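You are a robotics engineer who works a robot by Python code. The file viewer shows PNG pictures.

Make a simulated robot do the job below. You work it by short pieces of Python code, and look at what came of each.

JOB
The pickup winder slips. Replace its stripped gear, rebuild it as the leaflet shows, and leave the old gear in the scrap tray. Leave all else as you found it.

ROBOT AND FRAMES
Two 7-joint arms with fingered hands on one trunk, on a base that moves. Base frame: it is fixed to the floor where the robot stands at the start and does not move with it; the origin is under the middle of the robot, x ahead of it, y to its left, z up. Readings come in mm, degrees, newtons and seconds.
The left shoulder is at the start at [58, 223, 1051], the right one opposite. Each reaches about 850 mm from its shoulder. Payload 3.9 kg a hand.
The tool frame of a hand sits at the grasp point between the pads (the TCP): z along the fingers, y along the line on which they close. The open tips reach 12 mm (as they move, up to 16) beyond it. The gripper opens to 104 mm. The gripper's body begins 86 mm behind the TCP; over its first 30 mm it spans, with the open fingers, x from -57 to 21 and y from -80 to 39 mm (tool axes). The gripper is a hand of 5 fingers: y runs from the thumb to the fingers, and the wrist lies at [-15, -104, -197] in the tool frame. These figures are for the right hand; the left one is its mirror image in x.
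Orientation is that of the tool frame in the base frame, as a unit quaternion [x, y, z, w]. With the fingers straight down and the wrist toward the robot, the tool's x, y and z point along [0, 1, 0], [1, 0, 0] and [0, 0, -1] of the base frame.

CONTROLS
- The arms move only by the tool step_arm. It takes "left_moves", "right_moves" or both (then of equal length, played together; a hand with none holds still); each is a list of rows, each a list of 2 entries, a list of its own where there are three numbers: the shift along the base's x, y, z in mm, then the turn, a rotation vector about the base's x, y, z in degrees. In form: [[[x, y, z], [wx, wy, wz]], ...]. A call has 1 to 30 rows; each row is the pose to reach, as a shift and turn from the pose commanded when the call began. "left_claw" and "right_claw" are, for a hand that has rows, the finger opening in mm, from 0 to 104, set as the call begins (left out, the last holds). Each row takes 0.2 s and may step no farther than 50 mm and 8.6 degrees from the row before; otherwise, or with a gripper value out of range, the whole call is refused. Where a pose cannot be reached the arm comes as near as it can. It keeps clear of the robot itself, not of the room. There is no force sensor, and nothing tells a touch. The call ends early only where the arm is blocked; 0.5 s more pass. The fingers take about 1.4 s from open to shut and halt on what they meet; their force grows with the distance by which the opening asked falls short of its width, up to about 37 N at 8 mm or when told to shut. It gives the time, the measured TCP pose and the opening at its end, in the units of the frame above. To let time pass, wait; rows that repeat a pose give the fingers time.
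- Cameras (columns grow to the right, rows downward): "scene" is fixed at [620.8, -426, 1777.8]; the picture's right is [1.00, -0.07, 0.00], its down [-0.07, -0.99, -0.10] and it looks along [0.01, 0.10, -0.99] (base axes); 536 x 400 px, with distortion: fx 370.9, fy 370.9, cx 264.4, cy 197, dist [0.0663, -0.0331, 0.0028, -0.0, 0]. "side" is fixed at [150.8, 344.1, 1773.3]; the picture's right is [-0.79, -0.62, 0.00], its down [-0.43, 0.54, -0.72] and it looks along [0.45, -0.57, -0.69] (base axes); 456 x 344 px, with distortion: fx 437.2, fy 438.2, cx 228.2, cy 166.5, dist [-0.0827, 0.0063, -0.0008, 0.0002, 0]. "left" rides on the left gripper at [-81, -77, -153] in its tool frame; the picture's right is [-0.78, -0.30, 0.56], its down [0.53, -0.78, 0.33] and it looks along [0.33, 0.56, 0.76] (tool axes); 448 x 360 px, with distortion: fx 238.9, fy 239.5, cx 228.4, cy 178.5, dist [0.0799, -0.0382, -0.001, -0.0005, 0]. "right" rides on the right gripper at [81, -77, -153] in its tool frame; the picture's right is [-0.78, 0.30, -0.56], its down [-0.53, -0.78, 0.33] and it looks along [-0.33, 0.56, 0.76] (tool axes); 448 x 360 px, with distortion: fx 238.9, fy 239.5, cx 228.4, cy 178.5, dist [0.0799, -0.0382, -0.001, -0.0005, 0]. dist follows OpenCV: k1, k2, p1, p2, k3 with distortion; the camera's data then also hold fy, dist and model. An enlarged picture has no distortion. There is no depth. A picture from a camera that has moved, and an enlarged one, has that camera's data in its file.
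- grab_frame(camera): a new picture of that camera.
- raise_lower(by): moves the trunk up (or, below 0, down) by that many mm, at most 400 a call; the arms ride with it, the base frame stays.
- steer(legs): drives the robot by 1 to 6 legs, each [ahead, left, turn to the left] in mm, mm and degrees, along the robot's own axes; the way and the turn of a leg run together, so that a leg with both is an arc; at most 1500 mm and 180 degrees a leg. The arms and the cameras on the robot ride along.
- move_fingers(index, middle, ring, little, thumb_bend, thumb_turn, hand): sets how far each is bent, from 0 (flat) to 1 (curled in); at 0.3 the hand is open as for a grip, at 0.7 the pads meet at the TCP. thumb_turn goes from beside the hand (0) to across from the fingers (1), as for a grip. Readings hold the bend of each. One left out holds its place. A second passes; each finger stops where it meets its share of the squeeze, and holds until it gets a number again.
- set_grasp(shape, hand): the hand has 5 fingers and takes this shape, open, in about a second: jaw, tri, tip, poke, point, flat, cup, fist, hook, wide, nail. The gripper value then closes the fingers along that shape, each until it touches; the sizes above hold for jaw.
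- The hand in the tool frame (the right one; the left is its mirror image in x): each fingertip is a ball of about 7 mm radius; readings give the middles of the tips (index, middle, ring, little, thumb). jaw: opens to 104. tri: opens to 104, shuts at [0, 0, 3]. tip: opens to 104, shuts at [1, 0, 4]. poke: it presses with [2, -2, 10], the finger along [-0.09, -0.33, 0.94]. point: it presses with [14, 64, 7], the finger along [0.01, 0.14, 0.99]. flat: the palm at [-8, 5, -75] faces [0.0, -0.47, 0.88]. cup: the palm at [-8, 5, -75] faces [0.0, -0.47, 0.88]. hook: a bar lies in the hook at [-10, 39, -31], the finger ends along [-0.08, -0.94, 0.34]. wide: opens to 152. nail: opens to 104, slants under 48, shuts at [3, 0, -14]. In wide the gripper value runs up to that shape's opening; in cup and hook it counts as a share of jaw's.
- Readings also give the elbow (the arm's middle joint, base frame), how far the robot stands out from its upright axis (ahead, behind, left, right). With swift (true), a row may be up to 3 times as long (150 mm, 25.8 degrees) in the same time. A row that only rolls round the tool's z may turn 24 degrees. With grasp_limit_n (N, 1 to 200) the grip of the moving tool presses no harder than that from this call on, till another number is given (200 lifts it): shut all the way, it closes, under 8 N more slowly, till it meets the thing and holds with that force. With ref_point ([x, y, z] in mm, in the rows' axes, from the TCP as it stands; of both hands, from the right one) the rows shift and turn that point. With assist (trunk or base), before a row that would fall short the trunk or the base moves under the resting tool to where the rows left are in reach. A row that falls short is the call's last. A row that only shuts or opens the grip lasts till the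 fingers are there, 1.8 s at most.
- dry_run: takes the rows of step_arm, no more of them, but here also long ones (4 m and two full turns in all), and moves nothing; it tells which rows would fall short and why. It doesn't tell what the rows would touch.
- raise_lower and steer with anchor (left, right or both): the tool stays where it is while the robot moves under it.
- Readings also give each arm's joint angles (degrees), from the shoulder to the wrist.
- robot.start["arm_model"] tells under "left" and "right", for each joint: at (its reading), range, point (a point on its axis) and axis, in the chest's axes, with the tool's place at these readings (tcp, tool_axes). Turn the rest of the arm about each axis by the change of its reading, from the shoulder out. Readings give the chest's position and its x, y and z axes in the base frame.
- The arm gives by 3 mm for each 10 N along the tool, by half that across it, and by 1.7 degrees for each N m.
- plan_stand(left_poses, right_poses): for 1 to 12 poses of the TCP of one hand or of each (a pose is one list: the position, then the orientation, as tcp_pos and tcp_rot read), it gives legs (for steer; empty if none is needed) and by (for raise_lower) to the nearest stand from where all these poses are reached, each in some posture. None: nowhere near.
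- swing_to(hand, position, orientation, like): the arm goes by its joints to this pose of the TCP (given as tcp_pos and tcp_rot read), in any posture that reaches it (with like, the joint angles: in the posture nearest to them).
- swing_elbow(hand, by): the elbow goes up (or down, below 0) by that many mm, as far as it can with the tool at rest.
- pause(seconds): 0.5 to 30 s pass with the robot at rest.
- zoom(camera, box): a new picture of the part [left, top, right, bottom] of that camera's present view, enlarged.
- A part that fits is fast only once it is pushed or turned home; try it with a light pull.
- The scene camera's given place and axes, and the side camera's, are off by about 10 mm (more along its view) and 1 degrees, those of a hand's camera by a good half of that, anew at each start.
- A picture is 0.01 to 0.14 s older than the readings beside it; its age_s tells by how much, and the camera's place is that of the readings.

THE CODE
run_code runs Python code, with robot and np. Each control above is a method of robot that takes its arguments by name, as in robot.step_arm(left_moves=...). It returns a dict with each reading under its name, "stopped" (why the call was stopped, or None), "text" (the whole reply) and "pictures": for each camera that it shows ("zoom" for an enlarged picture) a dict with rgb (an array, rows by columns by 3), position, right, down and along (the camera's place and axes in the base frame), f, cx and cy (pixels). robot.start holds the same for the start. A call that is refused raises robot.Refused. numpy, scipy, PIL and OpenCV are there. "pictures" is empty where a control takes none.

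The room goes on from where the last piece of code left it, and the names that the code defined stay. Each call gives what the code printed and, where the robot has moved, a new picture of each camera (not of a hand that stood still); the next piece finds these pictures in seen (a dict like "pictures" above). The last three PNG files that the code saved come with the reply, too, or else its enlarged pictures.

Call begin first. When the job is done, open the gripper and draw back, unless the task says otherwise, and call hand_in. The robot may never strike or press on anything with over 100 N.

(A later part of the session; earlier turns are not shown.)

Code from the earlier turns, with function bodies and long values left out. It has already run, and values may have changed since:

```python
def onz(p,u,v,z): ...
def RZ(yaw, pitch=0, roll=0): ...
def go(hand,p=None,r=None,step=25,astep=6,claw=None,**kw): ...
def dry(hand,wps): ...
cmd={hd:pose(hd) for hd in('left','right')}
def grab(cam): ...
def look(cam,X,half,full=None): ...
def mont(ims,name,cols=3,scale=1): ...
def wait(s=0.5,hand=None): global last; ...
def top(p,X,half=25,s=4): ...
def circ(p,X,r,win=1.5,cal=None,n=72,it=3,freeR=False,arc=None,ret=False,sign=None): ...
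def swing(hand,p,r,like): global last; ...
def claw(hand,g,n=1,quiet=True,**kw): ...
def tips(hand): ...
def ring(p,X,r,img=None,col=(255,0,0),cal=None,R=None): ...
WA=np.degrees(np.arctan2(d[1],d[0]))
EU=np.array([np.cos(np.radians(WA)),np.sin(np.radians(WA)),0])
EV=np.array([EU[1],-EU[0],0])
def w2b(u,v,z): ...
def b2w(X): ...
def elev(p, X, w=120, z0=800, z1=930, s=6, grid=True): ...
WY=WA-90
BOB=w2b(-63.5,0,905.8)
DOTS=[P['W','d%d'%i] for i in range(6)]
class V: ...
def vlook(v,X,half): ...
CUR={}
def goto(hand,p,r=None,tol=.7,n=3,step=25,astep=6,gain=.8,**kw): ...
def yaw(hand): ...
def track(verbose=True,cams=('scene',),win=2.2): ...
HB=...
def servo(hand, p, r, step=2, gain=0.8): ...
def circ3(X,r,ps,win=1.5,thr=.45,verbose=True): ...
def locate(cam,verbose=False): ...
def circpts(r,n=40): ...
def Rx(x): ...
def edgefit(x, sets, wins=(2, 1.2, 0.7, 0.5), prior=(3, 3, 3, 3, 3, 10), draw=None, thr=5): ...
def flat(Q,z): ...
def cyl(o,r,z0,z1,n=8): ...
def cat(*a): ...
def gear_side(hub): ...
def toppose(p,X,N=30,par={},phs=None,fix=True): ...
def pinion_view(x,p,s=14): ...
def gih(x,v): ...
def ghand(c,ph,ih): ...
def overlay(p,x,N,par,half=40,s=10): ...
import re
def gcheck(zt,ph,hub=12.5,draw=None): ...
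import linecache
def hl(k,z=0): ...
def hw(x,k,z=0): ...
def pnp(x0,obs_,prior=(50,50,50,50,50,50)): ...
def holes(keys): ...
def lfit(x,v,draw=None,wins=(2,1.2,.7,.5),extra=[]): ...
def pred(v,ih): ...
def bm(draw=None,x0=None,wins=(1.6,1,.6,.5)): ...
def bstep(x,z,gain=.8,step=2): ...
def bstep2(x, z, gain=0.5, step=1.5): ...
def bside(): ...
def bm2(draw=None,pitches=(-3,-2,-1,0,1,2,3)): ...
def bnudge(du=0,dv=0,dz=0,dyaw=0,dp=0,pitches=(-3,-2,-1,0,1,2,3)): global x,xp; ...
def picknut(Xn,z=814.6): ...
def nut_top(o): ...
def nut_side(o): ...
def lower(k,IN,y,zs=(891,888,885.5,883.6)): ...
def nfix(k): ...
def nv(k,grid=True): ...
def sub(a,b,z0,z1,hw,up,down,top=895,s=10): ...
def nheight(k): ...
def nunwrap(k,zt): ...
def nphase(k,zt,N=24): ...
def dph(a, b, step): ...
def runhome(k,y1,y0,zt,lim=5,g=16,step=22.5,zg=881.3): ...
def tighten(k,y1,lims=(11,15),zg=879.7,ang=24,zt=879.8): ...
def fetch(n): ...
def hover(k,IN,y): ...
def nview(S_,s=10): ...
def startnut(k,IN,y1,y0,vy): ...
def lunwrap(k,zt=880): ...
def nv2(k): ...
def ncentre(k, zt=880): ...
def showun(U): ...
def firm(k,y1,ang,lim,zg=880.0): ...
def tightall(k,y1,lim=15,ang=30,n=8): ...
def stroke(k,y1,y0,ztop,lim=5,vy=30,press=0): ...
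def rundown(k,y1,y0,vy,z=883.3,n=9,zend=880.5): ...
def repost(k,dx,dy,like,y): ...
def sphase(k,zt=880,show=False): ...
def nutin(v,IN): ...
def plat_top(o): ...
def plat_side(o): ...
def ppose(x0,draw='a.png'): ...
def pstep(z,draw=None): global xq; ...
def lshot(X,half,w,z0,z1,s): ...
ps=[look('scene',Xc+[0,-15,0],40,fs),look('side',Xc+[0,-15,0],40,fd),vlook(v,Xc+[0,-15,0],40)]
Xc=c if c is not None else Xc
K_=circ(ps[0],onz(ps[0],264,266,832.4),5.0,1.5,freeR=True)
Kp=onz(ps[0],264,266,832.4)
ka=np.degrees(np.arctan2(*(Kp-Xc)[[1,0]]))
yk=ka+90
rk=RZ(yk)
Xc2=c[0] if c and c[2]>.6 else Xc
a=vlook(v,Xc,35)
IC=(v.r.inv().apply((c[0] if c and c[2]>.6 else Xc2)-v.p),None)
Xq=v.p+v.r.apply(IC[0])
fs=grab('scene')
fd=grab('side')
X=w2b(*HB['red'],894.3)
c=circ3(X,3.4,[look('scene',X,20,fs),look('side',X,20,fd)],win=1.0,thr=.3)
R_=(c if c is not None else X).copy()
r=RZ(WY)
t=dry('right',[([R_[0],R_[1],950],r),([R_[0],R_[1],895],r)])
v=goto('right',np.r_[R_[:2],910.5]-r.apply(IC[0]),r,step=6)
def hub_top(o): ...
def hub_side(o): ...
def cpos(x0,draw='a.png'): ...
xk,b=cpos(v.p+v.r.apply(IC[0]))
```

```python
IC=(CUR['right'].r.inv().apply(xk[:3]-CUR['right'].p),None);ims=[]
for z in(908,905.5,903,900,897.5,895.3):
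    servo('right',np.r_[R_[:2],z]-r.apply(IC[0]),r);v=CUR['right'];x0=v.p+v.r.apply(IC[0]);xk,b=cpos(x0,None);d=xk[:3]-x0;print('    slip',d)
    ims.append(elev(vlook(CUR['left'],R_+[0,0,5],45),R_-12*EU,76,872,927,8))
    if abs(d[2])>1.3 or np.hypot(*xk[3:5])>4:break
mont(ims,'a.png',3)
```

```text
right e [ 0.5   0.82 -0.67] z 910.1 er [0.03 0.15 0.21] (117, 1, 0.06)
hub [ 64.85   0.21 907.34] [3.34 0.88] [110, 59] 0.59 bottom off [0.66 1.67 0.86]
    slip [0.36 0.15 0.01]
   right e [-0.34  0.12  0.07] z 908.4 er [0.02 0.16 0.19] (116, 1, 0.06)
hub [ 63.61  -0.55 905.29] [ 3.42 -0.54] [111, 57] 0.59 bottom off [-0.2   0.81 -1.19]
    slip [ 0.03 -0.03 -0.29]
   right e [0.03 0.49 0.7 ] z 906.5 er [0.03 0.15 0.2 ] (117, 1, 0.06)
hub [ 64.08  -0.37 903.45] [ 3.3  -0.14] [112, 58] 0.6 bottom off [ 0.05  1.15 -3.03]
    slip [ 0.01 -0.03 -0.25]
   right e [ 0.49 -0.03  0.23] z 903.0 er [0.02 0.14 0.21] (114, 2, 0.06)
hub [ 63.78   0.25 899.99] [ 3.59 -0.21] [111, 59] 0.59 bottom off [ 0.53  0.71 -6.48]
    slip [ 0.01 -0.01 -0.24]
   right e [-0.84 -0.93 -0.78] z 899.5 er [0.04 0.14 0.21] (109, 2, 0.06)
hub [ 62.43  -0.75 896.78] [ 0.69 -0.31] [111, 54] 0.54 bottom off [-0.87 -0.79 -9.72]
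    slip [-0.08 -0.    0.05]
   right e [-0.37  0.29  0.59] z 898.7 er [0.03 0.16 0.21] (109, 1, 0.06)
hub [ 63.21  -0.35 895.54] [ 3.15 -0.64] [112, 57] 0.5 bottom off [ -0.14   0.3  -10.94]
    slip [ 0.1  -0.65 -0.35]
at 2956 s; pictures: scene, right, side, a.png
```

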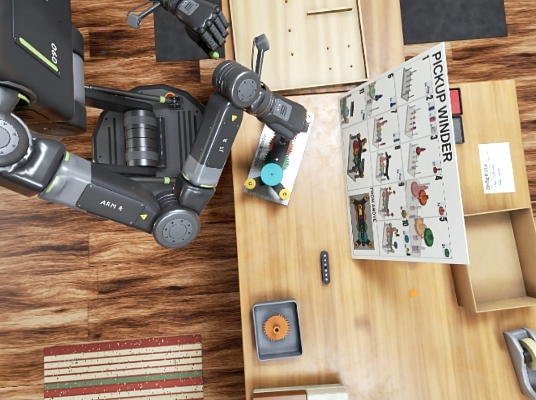

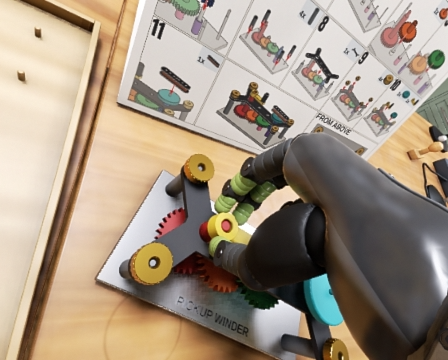

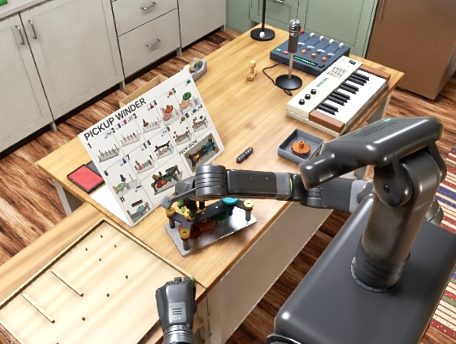

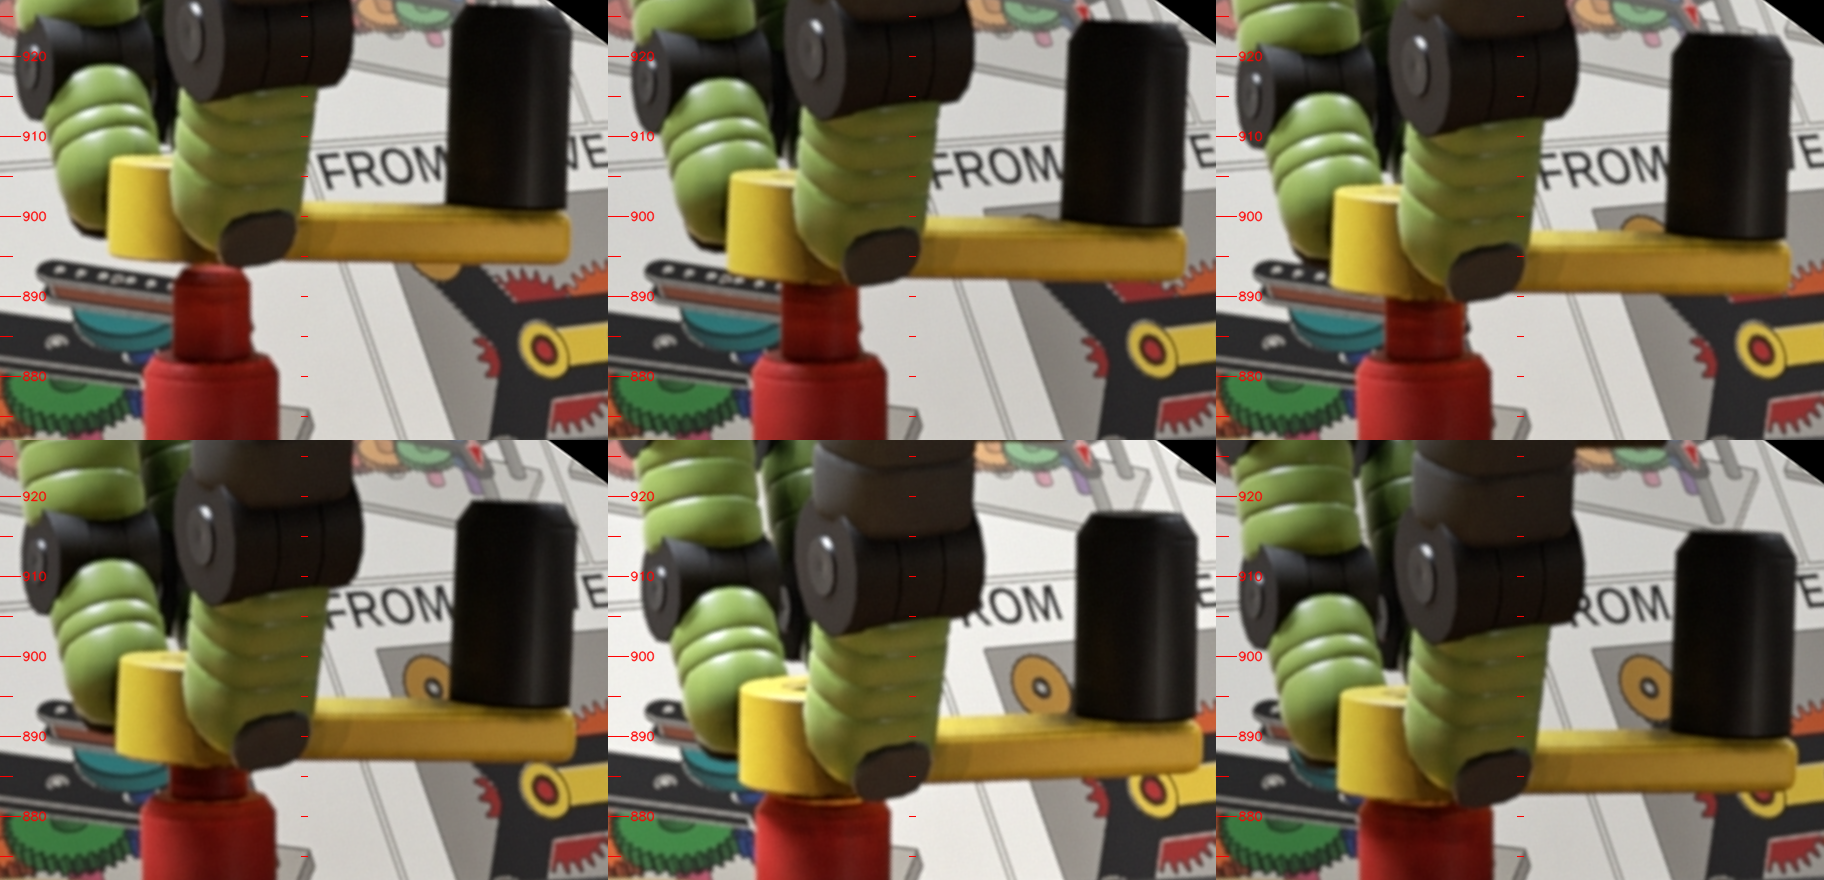

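```python
go('right',cmd['right'][0]+[0,0,-.8],step=1,quiet=True);claw('right',24,3);claw('right',32,2);go('right',cmd['right'][0]+[0,0,22],step=5,quiet=True)
claw('right',2,5,grasp_limit_n=10);wait(.5);v=CUR['right']=locate('right');print(tips('right')[[0,1,4]].tolist())
xk,b=cpos(np.r_[R_[:2],894.8],None)
def kshot():
    CUR['left']=locate('left');return elev(vlook(CUR['left'],R_+[0,0,5],45),R_-12*EU,76,872,927,8)
ims=[kshot()]
v=goto('right',np.r_[xk[:2],911]-1.5*EV,r,step=4,n=2);base=v.p[2]-cmd['right'][0][2]
for dz in(-4,-3,-2.5,-2):
    go('right',cmd['right'][0]+[0,0,dz],step=1.5,quiet=True);wait(.5);v=CUR['right']=locate('right')
    print('cmd',round(cmd['right'][0][2]+base,1),'at',b2w(v.p),tips('right')[[0,1,4]].tolist());ims.append(kshot())
    if v.p[2]<904:break
go('right',cmd['right'][0]+[0,0,25],step=4,quiet=True);wait(.5);v=CUR['right']=locate('right');xk,b=cpos(np.r_[R_[:2],894.8],None);ims.append(kshot())
mont(ims,'a.png',3);track()
```

```text
[[8.2, 2.9, 4.0], [-9.8, 1.8, 2.9], [-0.6, -4.3, 1.9]]
hub [ 63.47  -1.31 896.15] [ 8.6  -0.25] [82, 73] 0.36 bottom off [ -1.03   2.03 -10.21]
right at [ 686.32 -177.85  911.09] e [-0.85  0.59  0.09] er [0.03 0.16 0.21] it 2 (119, 1, 0.06) J [  48   25  -49  109   16 -106   67]
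cmd 907.1 at [ 63.88  -2.51 908.45] [[8.7, 1.7, 3.6], [-9.8, 1.8, 2.9], [-0.6, -4.3, 1.9]]
cmd 904.1 at [ 64.33  -2.97 908.25] [[8.7, 1.7, 3.6], [-9.8, 1.8, 2.9], [-0.6, -4.3, 1.9]]
cmd 901.6 at [ 64.22  -3.04 908.17] [[8.2, 1.2, 3.8], [-9.8, 1.8, 2.9], [-0.6, -4.3, 1.9]]
cmd 899.6 at [ 64.33  -2.75 907.83] [[8.9, 1.5, 2.2], [-9.4, 0.1, 2.8], [0.3, -4.7, 1.7]]
hub [ 63.32  -0.56 895.26] [1.49 0.83] [106, 74] 0.55 bottom off [ -0.6    0.14 -11.24]
winder [ 0.29 -0.21] -0.8 ['NR', 'FL', 'FR'] res 0.18
at 2974 s; pictures: scene, right, side, a.png
```

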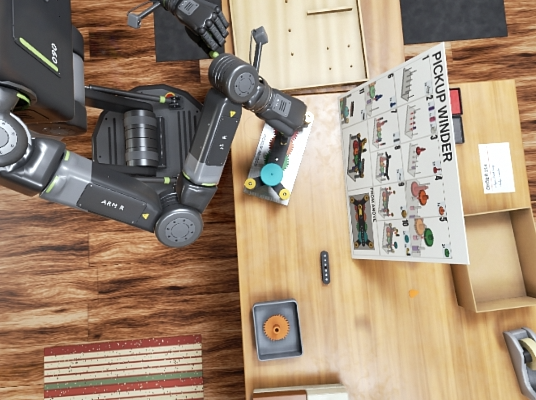

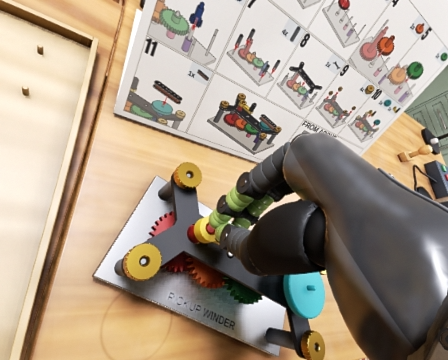

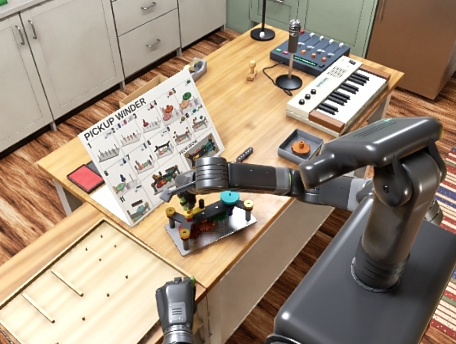

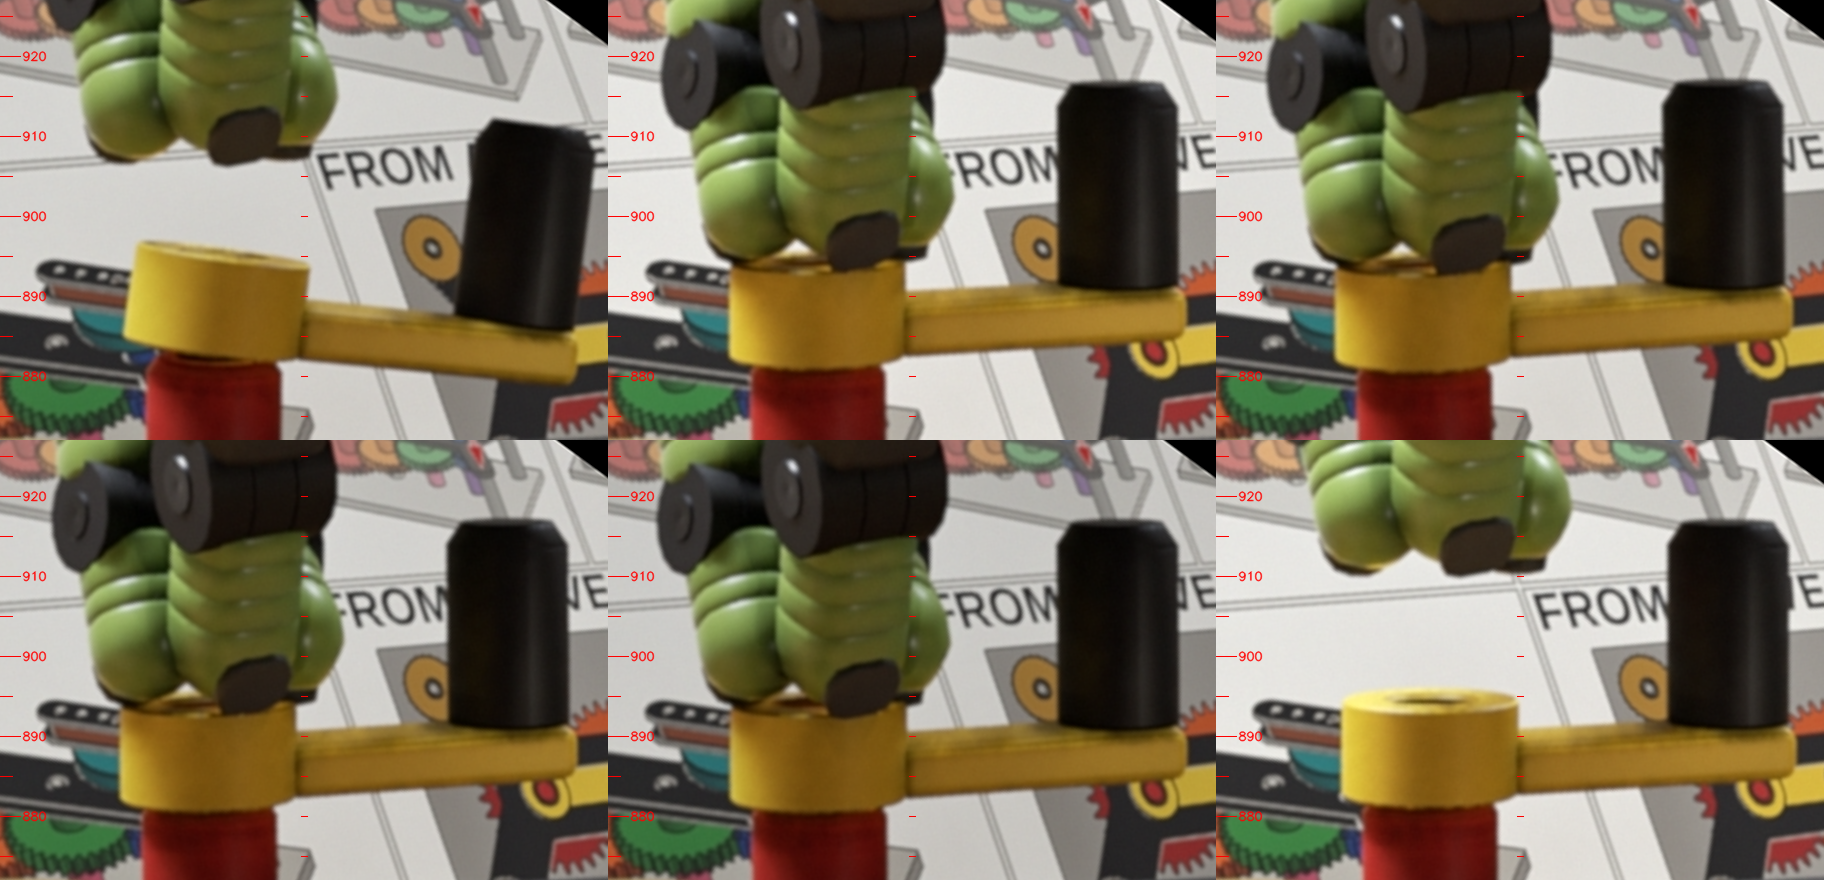

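```python
go('right',cmd['right'][0]+[0,0,30],step=8,quiet=True);go('right',[660,-400,985],RZ(0),quiet=True)
swing('right',[680,-420,985],RZ(0),[40,55,-30,110,45,-85,45]);claw('right',34,4,grasp_limit_n=5)
Xb=np.array([763,-530,814.3]);fs=grab('scene');fd=grab('side');v=CUR['right']=locate('right')
ps=[look('scene',Xb,50,fs),look('side',Xb,50,fd),vlook(v,Xb,50)]
mont([top(p,Xb,50,6) for p in ps],'a.png',3);print(BOB,DOTS if 'DOTS' in globals() else '')
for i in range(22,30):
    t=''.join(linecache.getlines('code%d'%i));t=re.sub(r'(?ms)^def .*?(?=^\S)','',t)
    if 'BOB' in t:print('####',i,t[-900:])
```

```text
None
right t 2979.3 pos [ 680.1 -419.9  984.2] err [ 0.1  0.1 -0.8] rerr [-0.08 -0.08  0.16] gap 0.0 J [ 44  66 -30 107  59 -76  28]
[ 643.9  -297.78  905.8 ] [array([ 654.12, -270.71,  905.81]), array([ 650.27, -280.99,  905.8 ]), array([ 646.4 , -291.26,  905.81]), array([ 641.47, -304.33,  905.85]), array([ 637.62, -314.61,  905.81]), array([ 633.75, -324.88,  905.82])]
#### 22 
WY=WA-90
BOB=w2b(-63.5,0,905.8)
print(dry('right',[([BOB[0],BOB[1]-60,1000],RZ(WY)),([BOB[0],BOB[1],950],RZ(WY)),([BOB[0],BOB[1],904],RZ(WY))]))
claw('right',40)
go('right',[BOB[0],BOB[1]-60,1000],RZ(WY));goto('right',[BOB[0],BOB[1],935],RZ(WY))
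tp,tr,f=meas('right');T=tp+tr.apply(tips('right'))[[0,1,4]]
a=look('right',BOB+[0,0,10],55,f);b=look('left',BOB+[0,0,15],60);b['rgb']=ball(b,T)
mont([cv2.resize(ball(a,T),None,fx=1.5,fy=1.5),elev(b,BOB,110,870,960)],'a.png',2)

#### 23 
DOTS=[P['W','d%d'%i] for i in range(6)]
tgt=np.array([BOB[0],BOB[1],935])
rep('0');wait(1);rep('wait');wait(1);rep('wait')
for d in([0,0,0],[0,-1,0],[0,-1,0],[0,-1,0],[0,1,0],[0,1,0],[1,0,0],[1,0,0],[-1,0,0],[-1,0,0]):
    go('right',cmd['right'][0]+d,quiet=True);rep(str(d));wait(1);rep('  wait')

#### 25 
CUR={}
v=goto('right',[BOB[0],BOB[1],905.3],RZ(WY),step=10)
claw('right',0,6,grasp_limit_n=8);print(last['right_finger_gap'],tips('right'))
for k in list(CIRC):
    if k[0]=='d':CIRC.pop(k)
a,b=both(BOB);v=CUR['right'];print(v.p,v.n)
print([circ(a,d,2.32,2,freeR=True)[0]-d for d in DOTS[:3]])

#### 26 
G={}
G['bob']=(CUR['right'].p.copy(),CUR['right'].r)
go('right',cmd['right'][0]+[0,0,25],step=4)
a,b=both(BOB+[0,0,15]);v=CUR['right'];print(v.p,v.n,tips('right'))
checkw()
at 2981 s; pictures: scene, right, side, a.png
```

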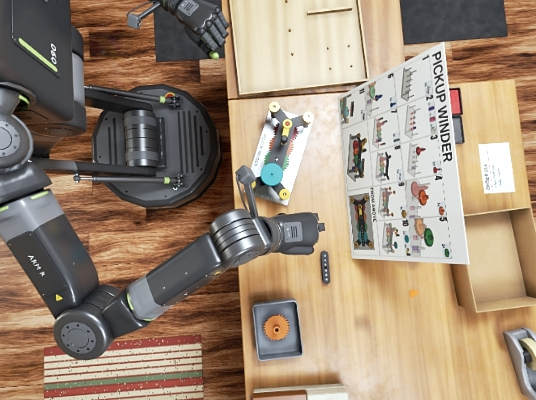

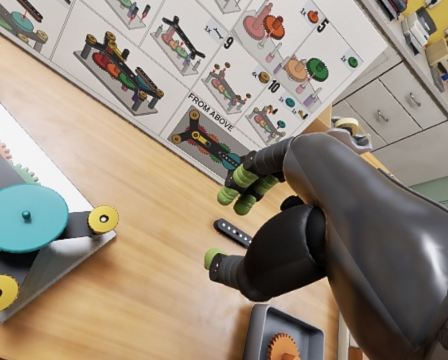

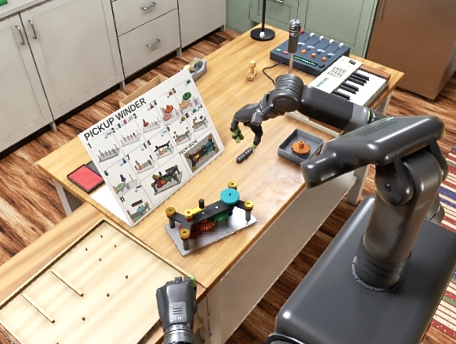

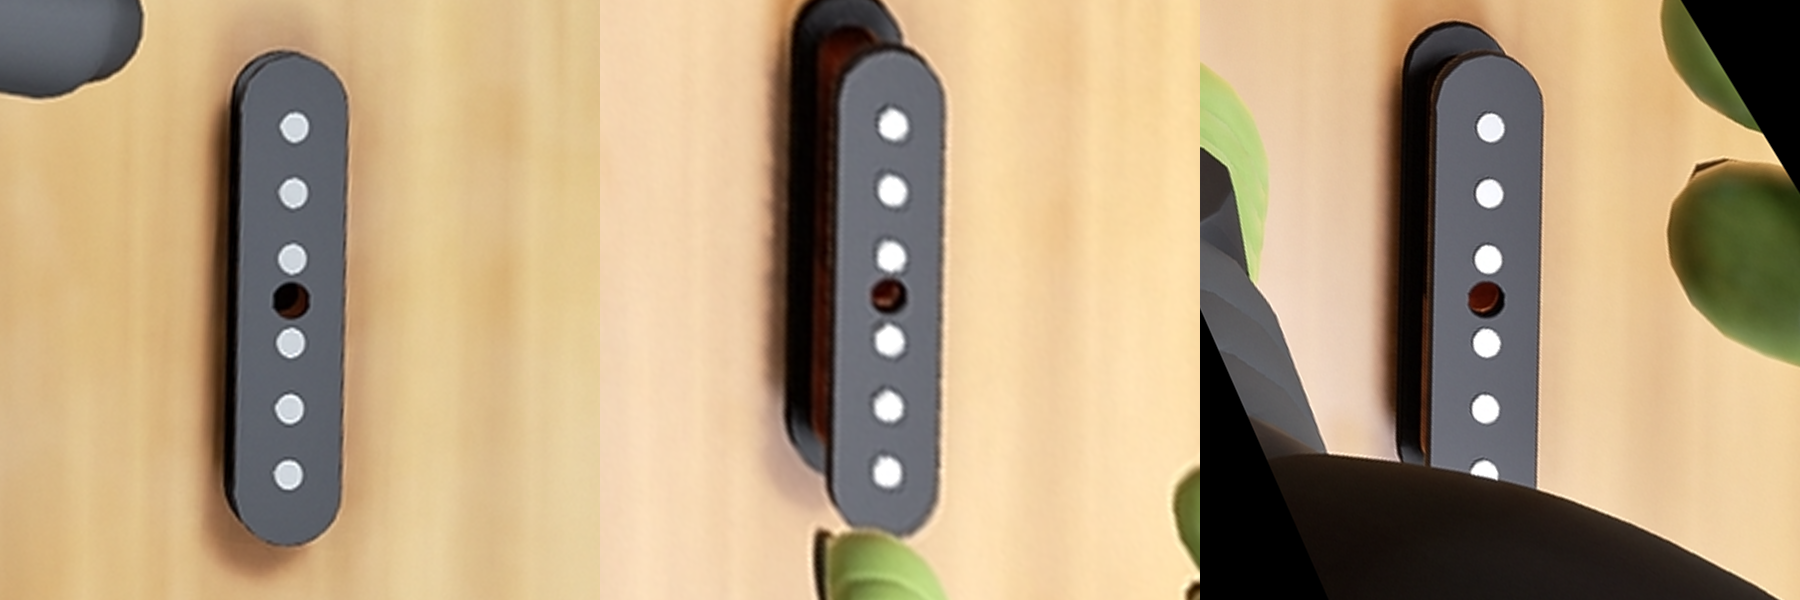

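```python
Xb=np.array([761.4,-530,814.2]);rb=RZ(-1.1);DU=[29,18,7,-7,-18,-29]
def bob_top(o):
    L=[];N=[];T=[]
    for u,rr in[(d,2.32) for d in DU[:5]]+[(0,3.0)]:
        l,n,t=flat(circpts(rr,20),0);L.append(l+[u,0,0]);N.append(n);T.append(t)
    return np.vstack(L),np.vstack(N),np.vstack(T)
def bob_side(o):
    L=[];N=[];T=[]
    for u in DU:
        l,n,t=flat(circpts(2.32,12),0);L.append(l+[u,0,0]);N.append(n);T.append(t)
    return np.vstack(L),np.vstack(N),np.vstack(T)
go('right',[Xb[0],Xb[1],900],rb,quiet=True);goto('right',[Xb[0],Xb[1],845],rb,n=1,step=10);v=goto('right',[Xb[0],Xb[1],821],rb,n=1,step=6)
xo,n,q=edgefit(np.r_[Xb,0,0,88.9],[(vlook(v,Xb,40),bob_top),(look('side',Xb,45),bob_side)],wins=(1.3,.8,.5),prior=(2,2,2,.3,.3,3));print(xo,n,q)
servo('right',np.r_[xo[:2],817],rb);servo('right',np.r_[xo[:2],814.8],rb)
claw('right',22,2,grasp_limit_n=6);claw('right',4,5,grasp_limit_n=6);print(tips('right')[[0,1,4]].tolist())
go('right',cmd['right'][0]+[0,0,15],step=4,quiet=True);wait(.5);v=CUR['right']=locate('right')
x0=np.r_[v.p+v.r.apply([0,0,.6]),0,0,88.9]
xo2,n,q=edgefit(x0,[(vlook(v,x0[:3],40),bob_top),(look('side',x0[:3],45),bob_side)],wins=(2,1.3,.8,.5),draw='a.png');print(xo2,n,q,gih(xo2,v)[0])
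```

```text
right at [ 760.87 -530.65  845.56] e [-0.53 -0.65  0.56] er [-0.11  0.24 -0.02] it 1 (21, 0, 0.11) J [ 43  53 -33  66  59 -55   0]
right at [ 761.31 -530.55  821.27] e [-0.09 -0.55  0.27] er [-0.26  0.09 -0.1 ] it 1 (9, 0, 0.08) J [ 42  51 -33  64  59 -52  -2]
[ 761.51 -530.4   813.59   -0.11    3.62   89.02] [120, 72] 0.87
   right e [ 0.34  0.27 -0.14] z 816.9 er [-0.2   0.05 -0.01] (9, 0, 0.07)
   right e [-0.8   0.64 -0.08] z 814.7 er [-0.23  0.09 -0.12] (9, 0, 0.13)
[[8.7, 13.9, 3.6], [-9.0, 13.1, 3.8], [0.5, -15.4, 3.8]]
[ 759.65 -530.47  827.65    0.13    3.46   87.84] [120, 70] 0.81 [-0.49 -1.24  0.96]
at 2997 s; pictures: scene, right, side, a.png
```

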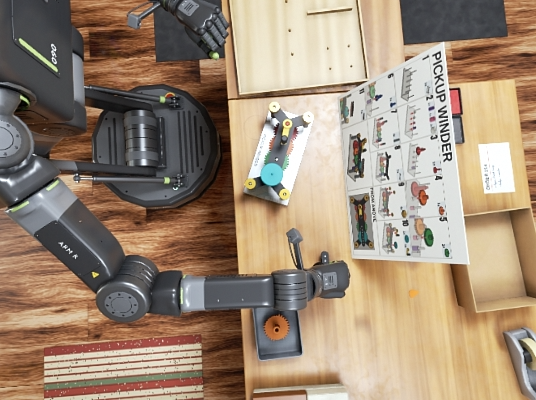

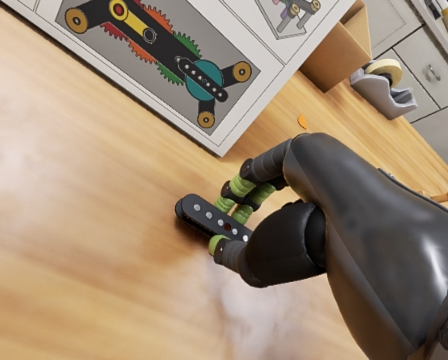

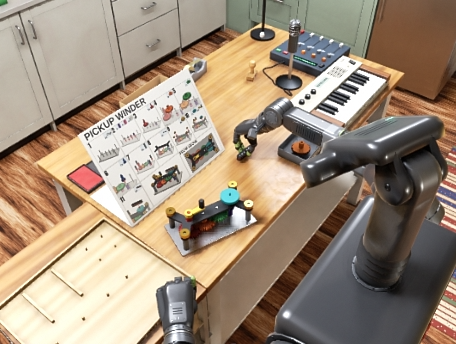

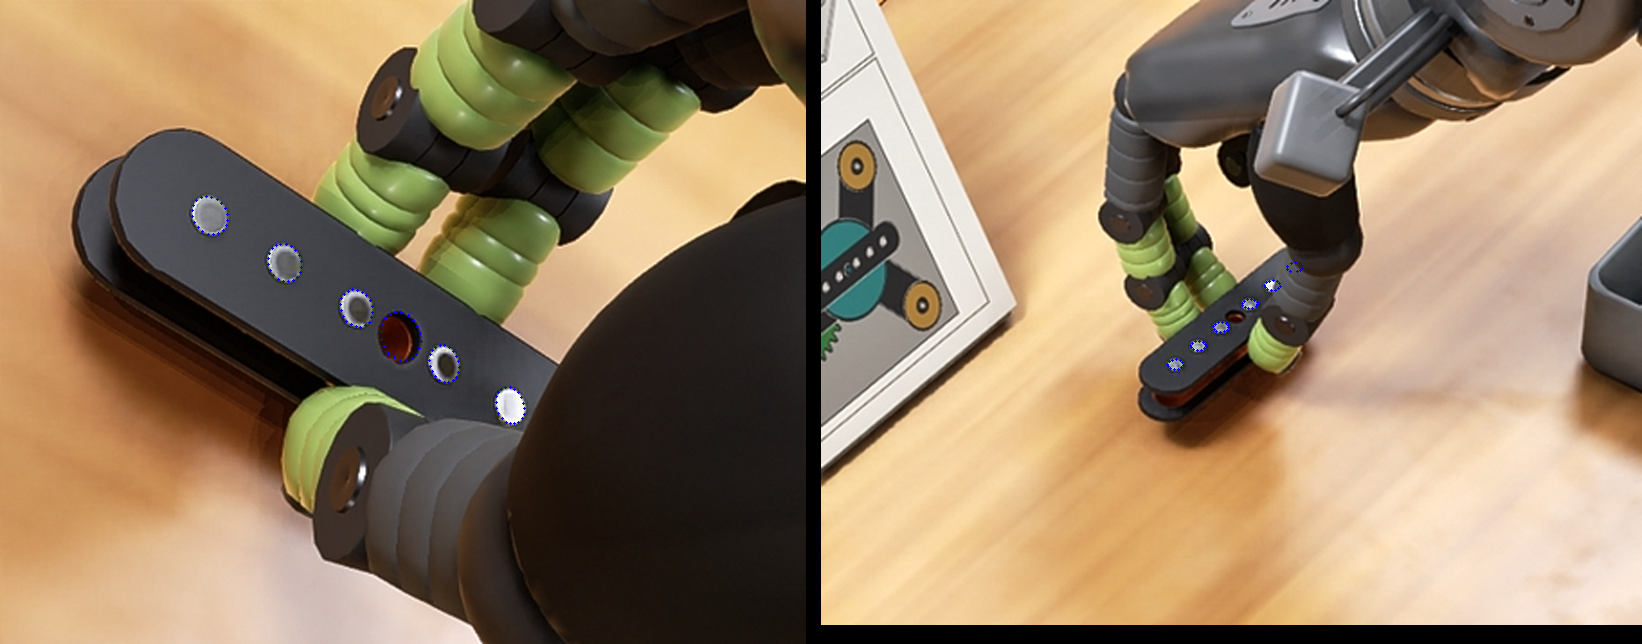

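```python
IO=(gih(xo2,v)[0],None);oang=xo2[5]-yaw('right')
go('right',[Xb[0],Xb[1],960],step=15,quiet=True);track()
fs=grab('scene');fd=grab('side');v=CUR['right']=locate('right');X=w2b(-63.5,0,891.3)
c=circ3(X,26.8,[look('scene',X,35,fs),look('side',X,35,fd),vlook(v,X,35)],win=1.5);Pn=c.copy();print(b2w(Pn))
r=RZ(WA-oang)
go('right',[Pn[0],Pn[1],960],r,step=15,astep=3,quiet=True);v=goto('right',np.r_[Pn[:2],919.5]-r.apply(IO[0]),r,step=6)
def opos(x0,draw=None):
    CUR['left']=locate('left');x,n,q=edgefit(np.r_[x0[:3],0,0,WA],[(vlook(CUR['right'],x0[:3],40),bob_top),(vlook(CUR['left'],x0[:3],45),bob_side),(look('side',x0[:3],45),bob_side)],wins=(1.6,1.1,.7,.5),draw=draw)
    print('bobbin',b2w(x[:3]),x[3:5],round(x[5]-WA,1),n,q,'off',x[:3]-Pn);return x
def oshot():return elev(vlook(CUR['left'],Pn+[0,0,8],45),Pn,90,872,932,7)
xo3=opos(v.p+v.r.apply(IO[0]),'a.png');mont([oshot()],'b.png',1,1.6)
```

```text
winder [ 0.38 -0.26] -0.75 ['FL', 'NL', 'FR'] res 0.1
circ3 [ 643.54 -297.4   891.14] [0.02 0.02] [(np.float64(26.84), 0.78), (np.float64(26.88), 0.78)]
[-63.17  -0.09 891.14]
right at [ 644.27 -297.41  920.04] e [-0.6  -0.03 -0.42] er [ 0.17 -0.24 -0.01] it 3 (83, 1, 0.05) J [ 42  49 -42 122  30 -97  67]
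bobbin [-63.34  -0.38 918.35] [2.29 3.13] -0.3 [120, 64, 56] 0.63 off [-0.33 -0.06 27.21]
at 3009 s; pictures: scene, right, side, a.png, b.png
```

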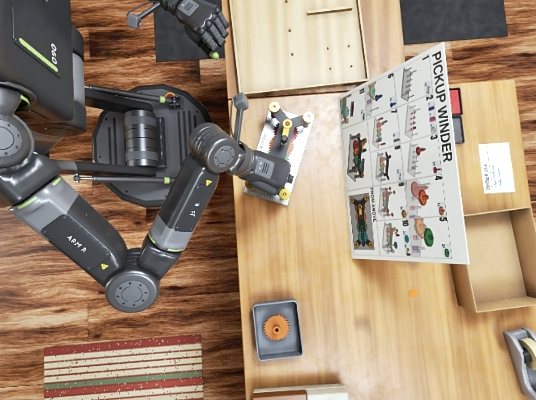

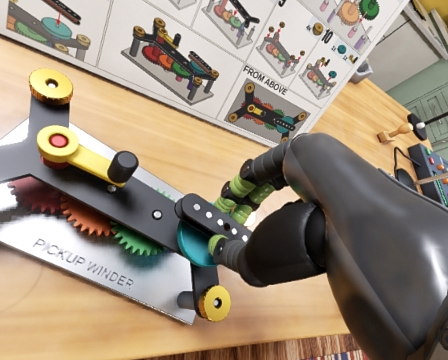

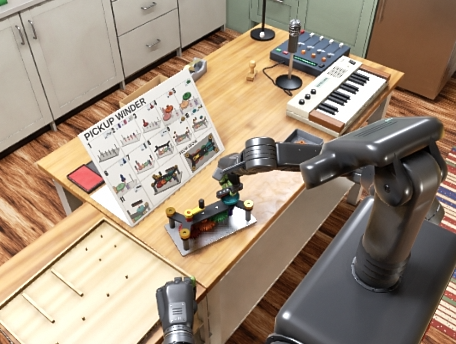

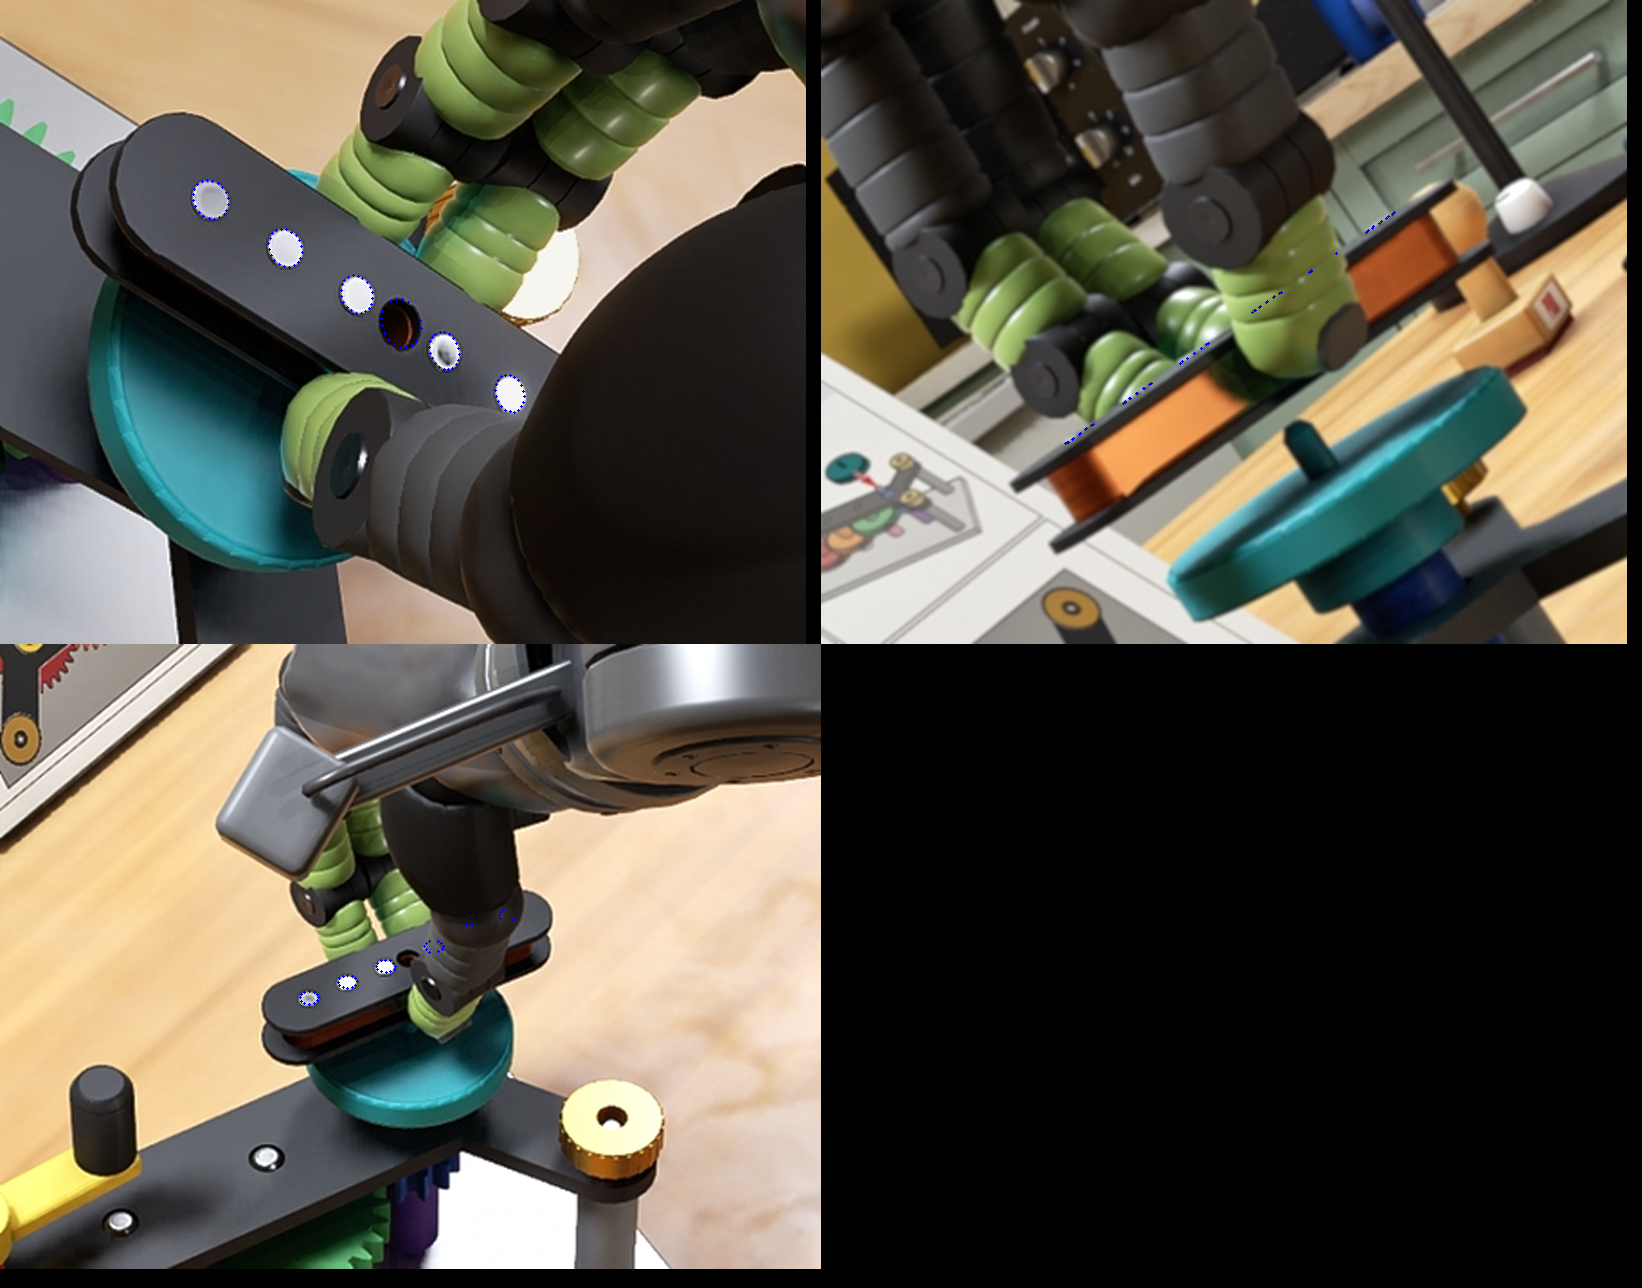

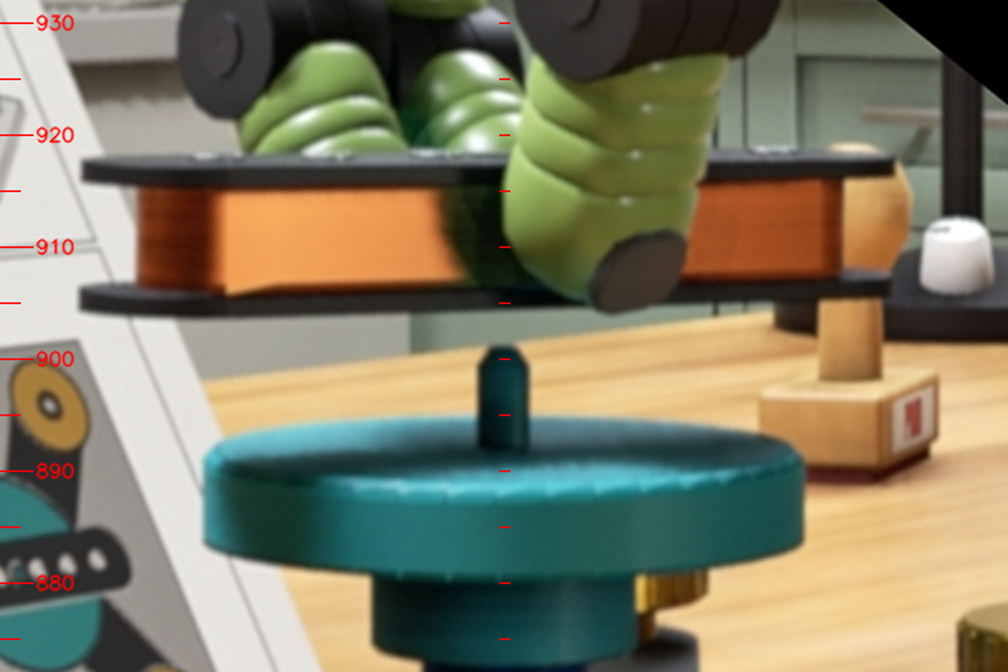

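```python
v=CUR['right'];IO=(v.r.inv().apply(xo3[:3]-v.p),None);ims=[]
for z in(916,913.5,911,908,905.8):
    servo('right',np.r_[Pn[:2],z]-r.apply(IO[0]),r);v=CUR['right'];x0=v.p+v.r.apply(IO[0]);xo4=opos(x0);d=xo4[:3]-x0;print('    slip',d);ims.append(oshot())
    if abs(d[2])>1.2:break
mont(ims,'a.png',3)
```

```text
right e [ 0.45 -0.54 -0.48] z 917.2 er [ 0.18 -0.24 -0.  ] (82, 1, 0.06)
bobbin [-63.83   0.82 914.91] [1.18 2.84] -0.9 [120, 64, 56] 0.67 off [ 0.61 -0.95 23.77]
    slip [ 0.15 -0.42 -0.6 ]
   right e [-0.6   0.35 -1.71] z 913.5 er [ 0.15 -0.18 -0.05] (82, 0, 0.05)
bobbin [-63.5   -0.35 910.93] [1.37 3.5 ] -0.9 [120, 66, 57] 0.67 off [-0.36 -0.21 19.8 ]
    slip [ 0.23 -0.56 -0.86]
   right e [0.32 0.31 0.35] z 913.0 er [ 0.18 -0.25  0.01] (82, 1, 0.06)
bobbin [-63.14   0.44 910.63] [1.13 2.94] -0.9 [120, 63, 58] 0.64 off [ 0.51 -0.17 19.5 ]
    slip [ 0.18 -0.48 -0.71]
   right e [0.16 0.02 1.51] z 911.2 er [ 0.15 -0.18 -0.04] (79, 0, 0.05)
bobbin [-63.68   0.76 908.75] [0.64 3.65] -1.1 [120, 68, 58] 0.67 off [ 0.61 -0.79 17.61]
    slip [ 0.45 -0.81 -0.75]
   right e [-0.13 -0.18 -0.2 ] z 907.3 er [ 0.15 -0.19 -0.05] (78, 0, 0.05)
bobbin [-64.07   0.68 904.62] [0.52 4.07] -1.2 [120, 67, 58] 0.69 off [ 0.39 -1.13 13.48]
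    slip [ 0.52 -0.95 -0.97]
at 3015 s; pictures: scene, right, side, a.png
```

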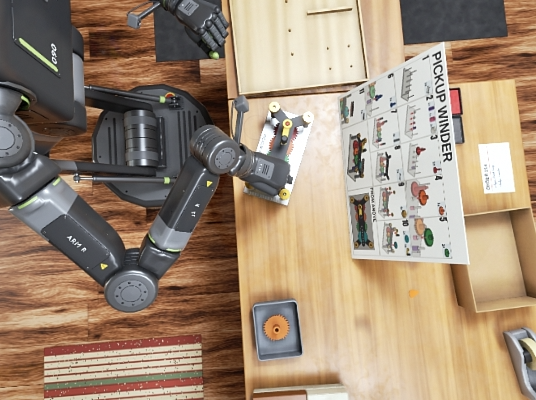

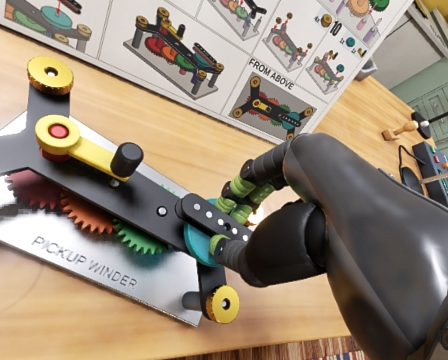

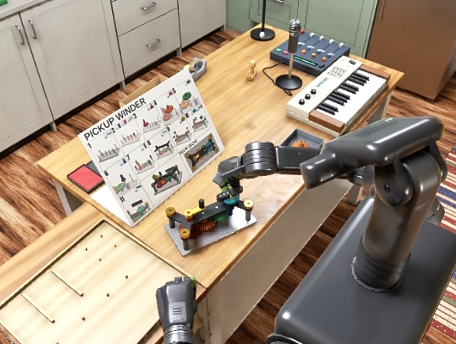

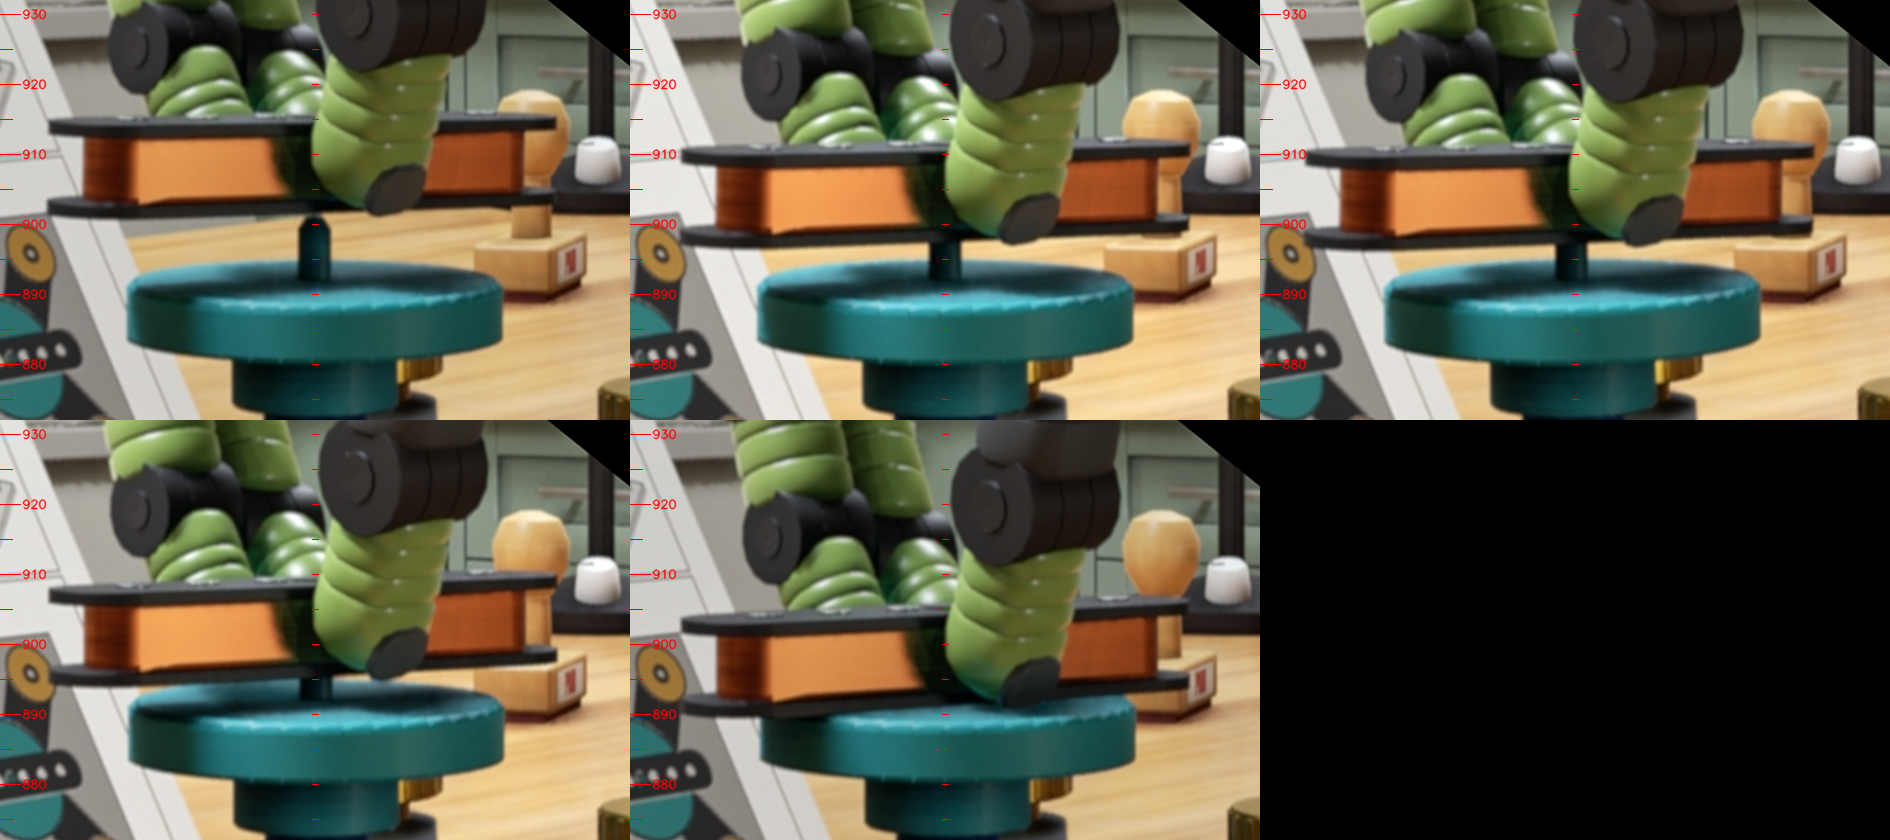

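```python
claw('right',22,3);claw('right',32,2);go('right',cmd['right'][0]+[0,0,25],step=5,quiet=True);wait(.5)
v=CUR['right']=locate('right');xo5=opos(np.r_[Pn[:2],905]);ims=[oshot()]
claw('right',0,6,grasp_limit_n=8)
v=goto('right',np.r_[xo5[:2],922]+.5*EV,r,step=4,n=2);base=v.p[2]-cmd['right'][0][2]
for dz in(-3.5,-2.5,-2.5):
    go('right',cmd['right'][0]+[0,0,dz],step=1.5,quiet=True);wait(.5);v=CUR['right']=locate('right');CUR['left']=locate('left')
    print('cmd',round(cmd['right'][0][2]+base,1),'at',b2w(v.p),tips('right')[[0,1,4]].tolist());ims.append(oshot())
go('right',cmd['right'][0]+[0,0,30],step=4,quiet=True);claw('right',34,4);v=CUR['right']=locate('right');xo6=opos(np.r_[Pn[:2],905]);ims.append(oshot())
mont(ims,'a.png',3)
```

```text
bobbin [-64.09   0.42 904.01] [2.02 5.05] -0.2 [120, 72, 64] 0.61 off [ 0.14 -1.05 12.88]
right at [ 643.98 -298.44  921.69] e [-0.16  0.19 -0.31] er [ 0.16 -0.24 -0.01] it 1 (83, 1, 0.06) J [ 42  49 -43 122  30 -97  67]
cmd 918.2 at [-62.97  -0.05 919.19] [[9.2, 2.8, 3.9], [-8.8, 3.2, 3.9], [-0.7, -3.6, 2.7]]
cmd 915.7 at [-63.32   0.6  919.27] [[9.2, 2.8, 3.9], [-9.0, 2.9, 4.4], [-0.7, -3.6, 2.7]]
cmd 913.2 at [-63.46  -0.07 918.98] [[9.2, 2.8, 3.9], [-9.0, 2.9, 4.4], [-0.7, -3.6, 2.7]]
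bobbin [-64.18   0.58 904.38] [2.1 5.1] -0.6 [120, 72, 65] 0.66 off [ 0.26 -1.19 13.24]
at 3040 s; pictures: scene, right, side, a.png
```

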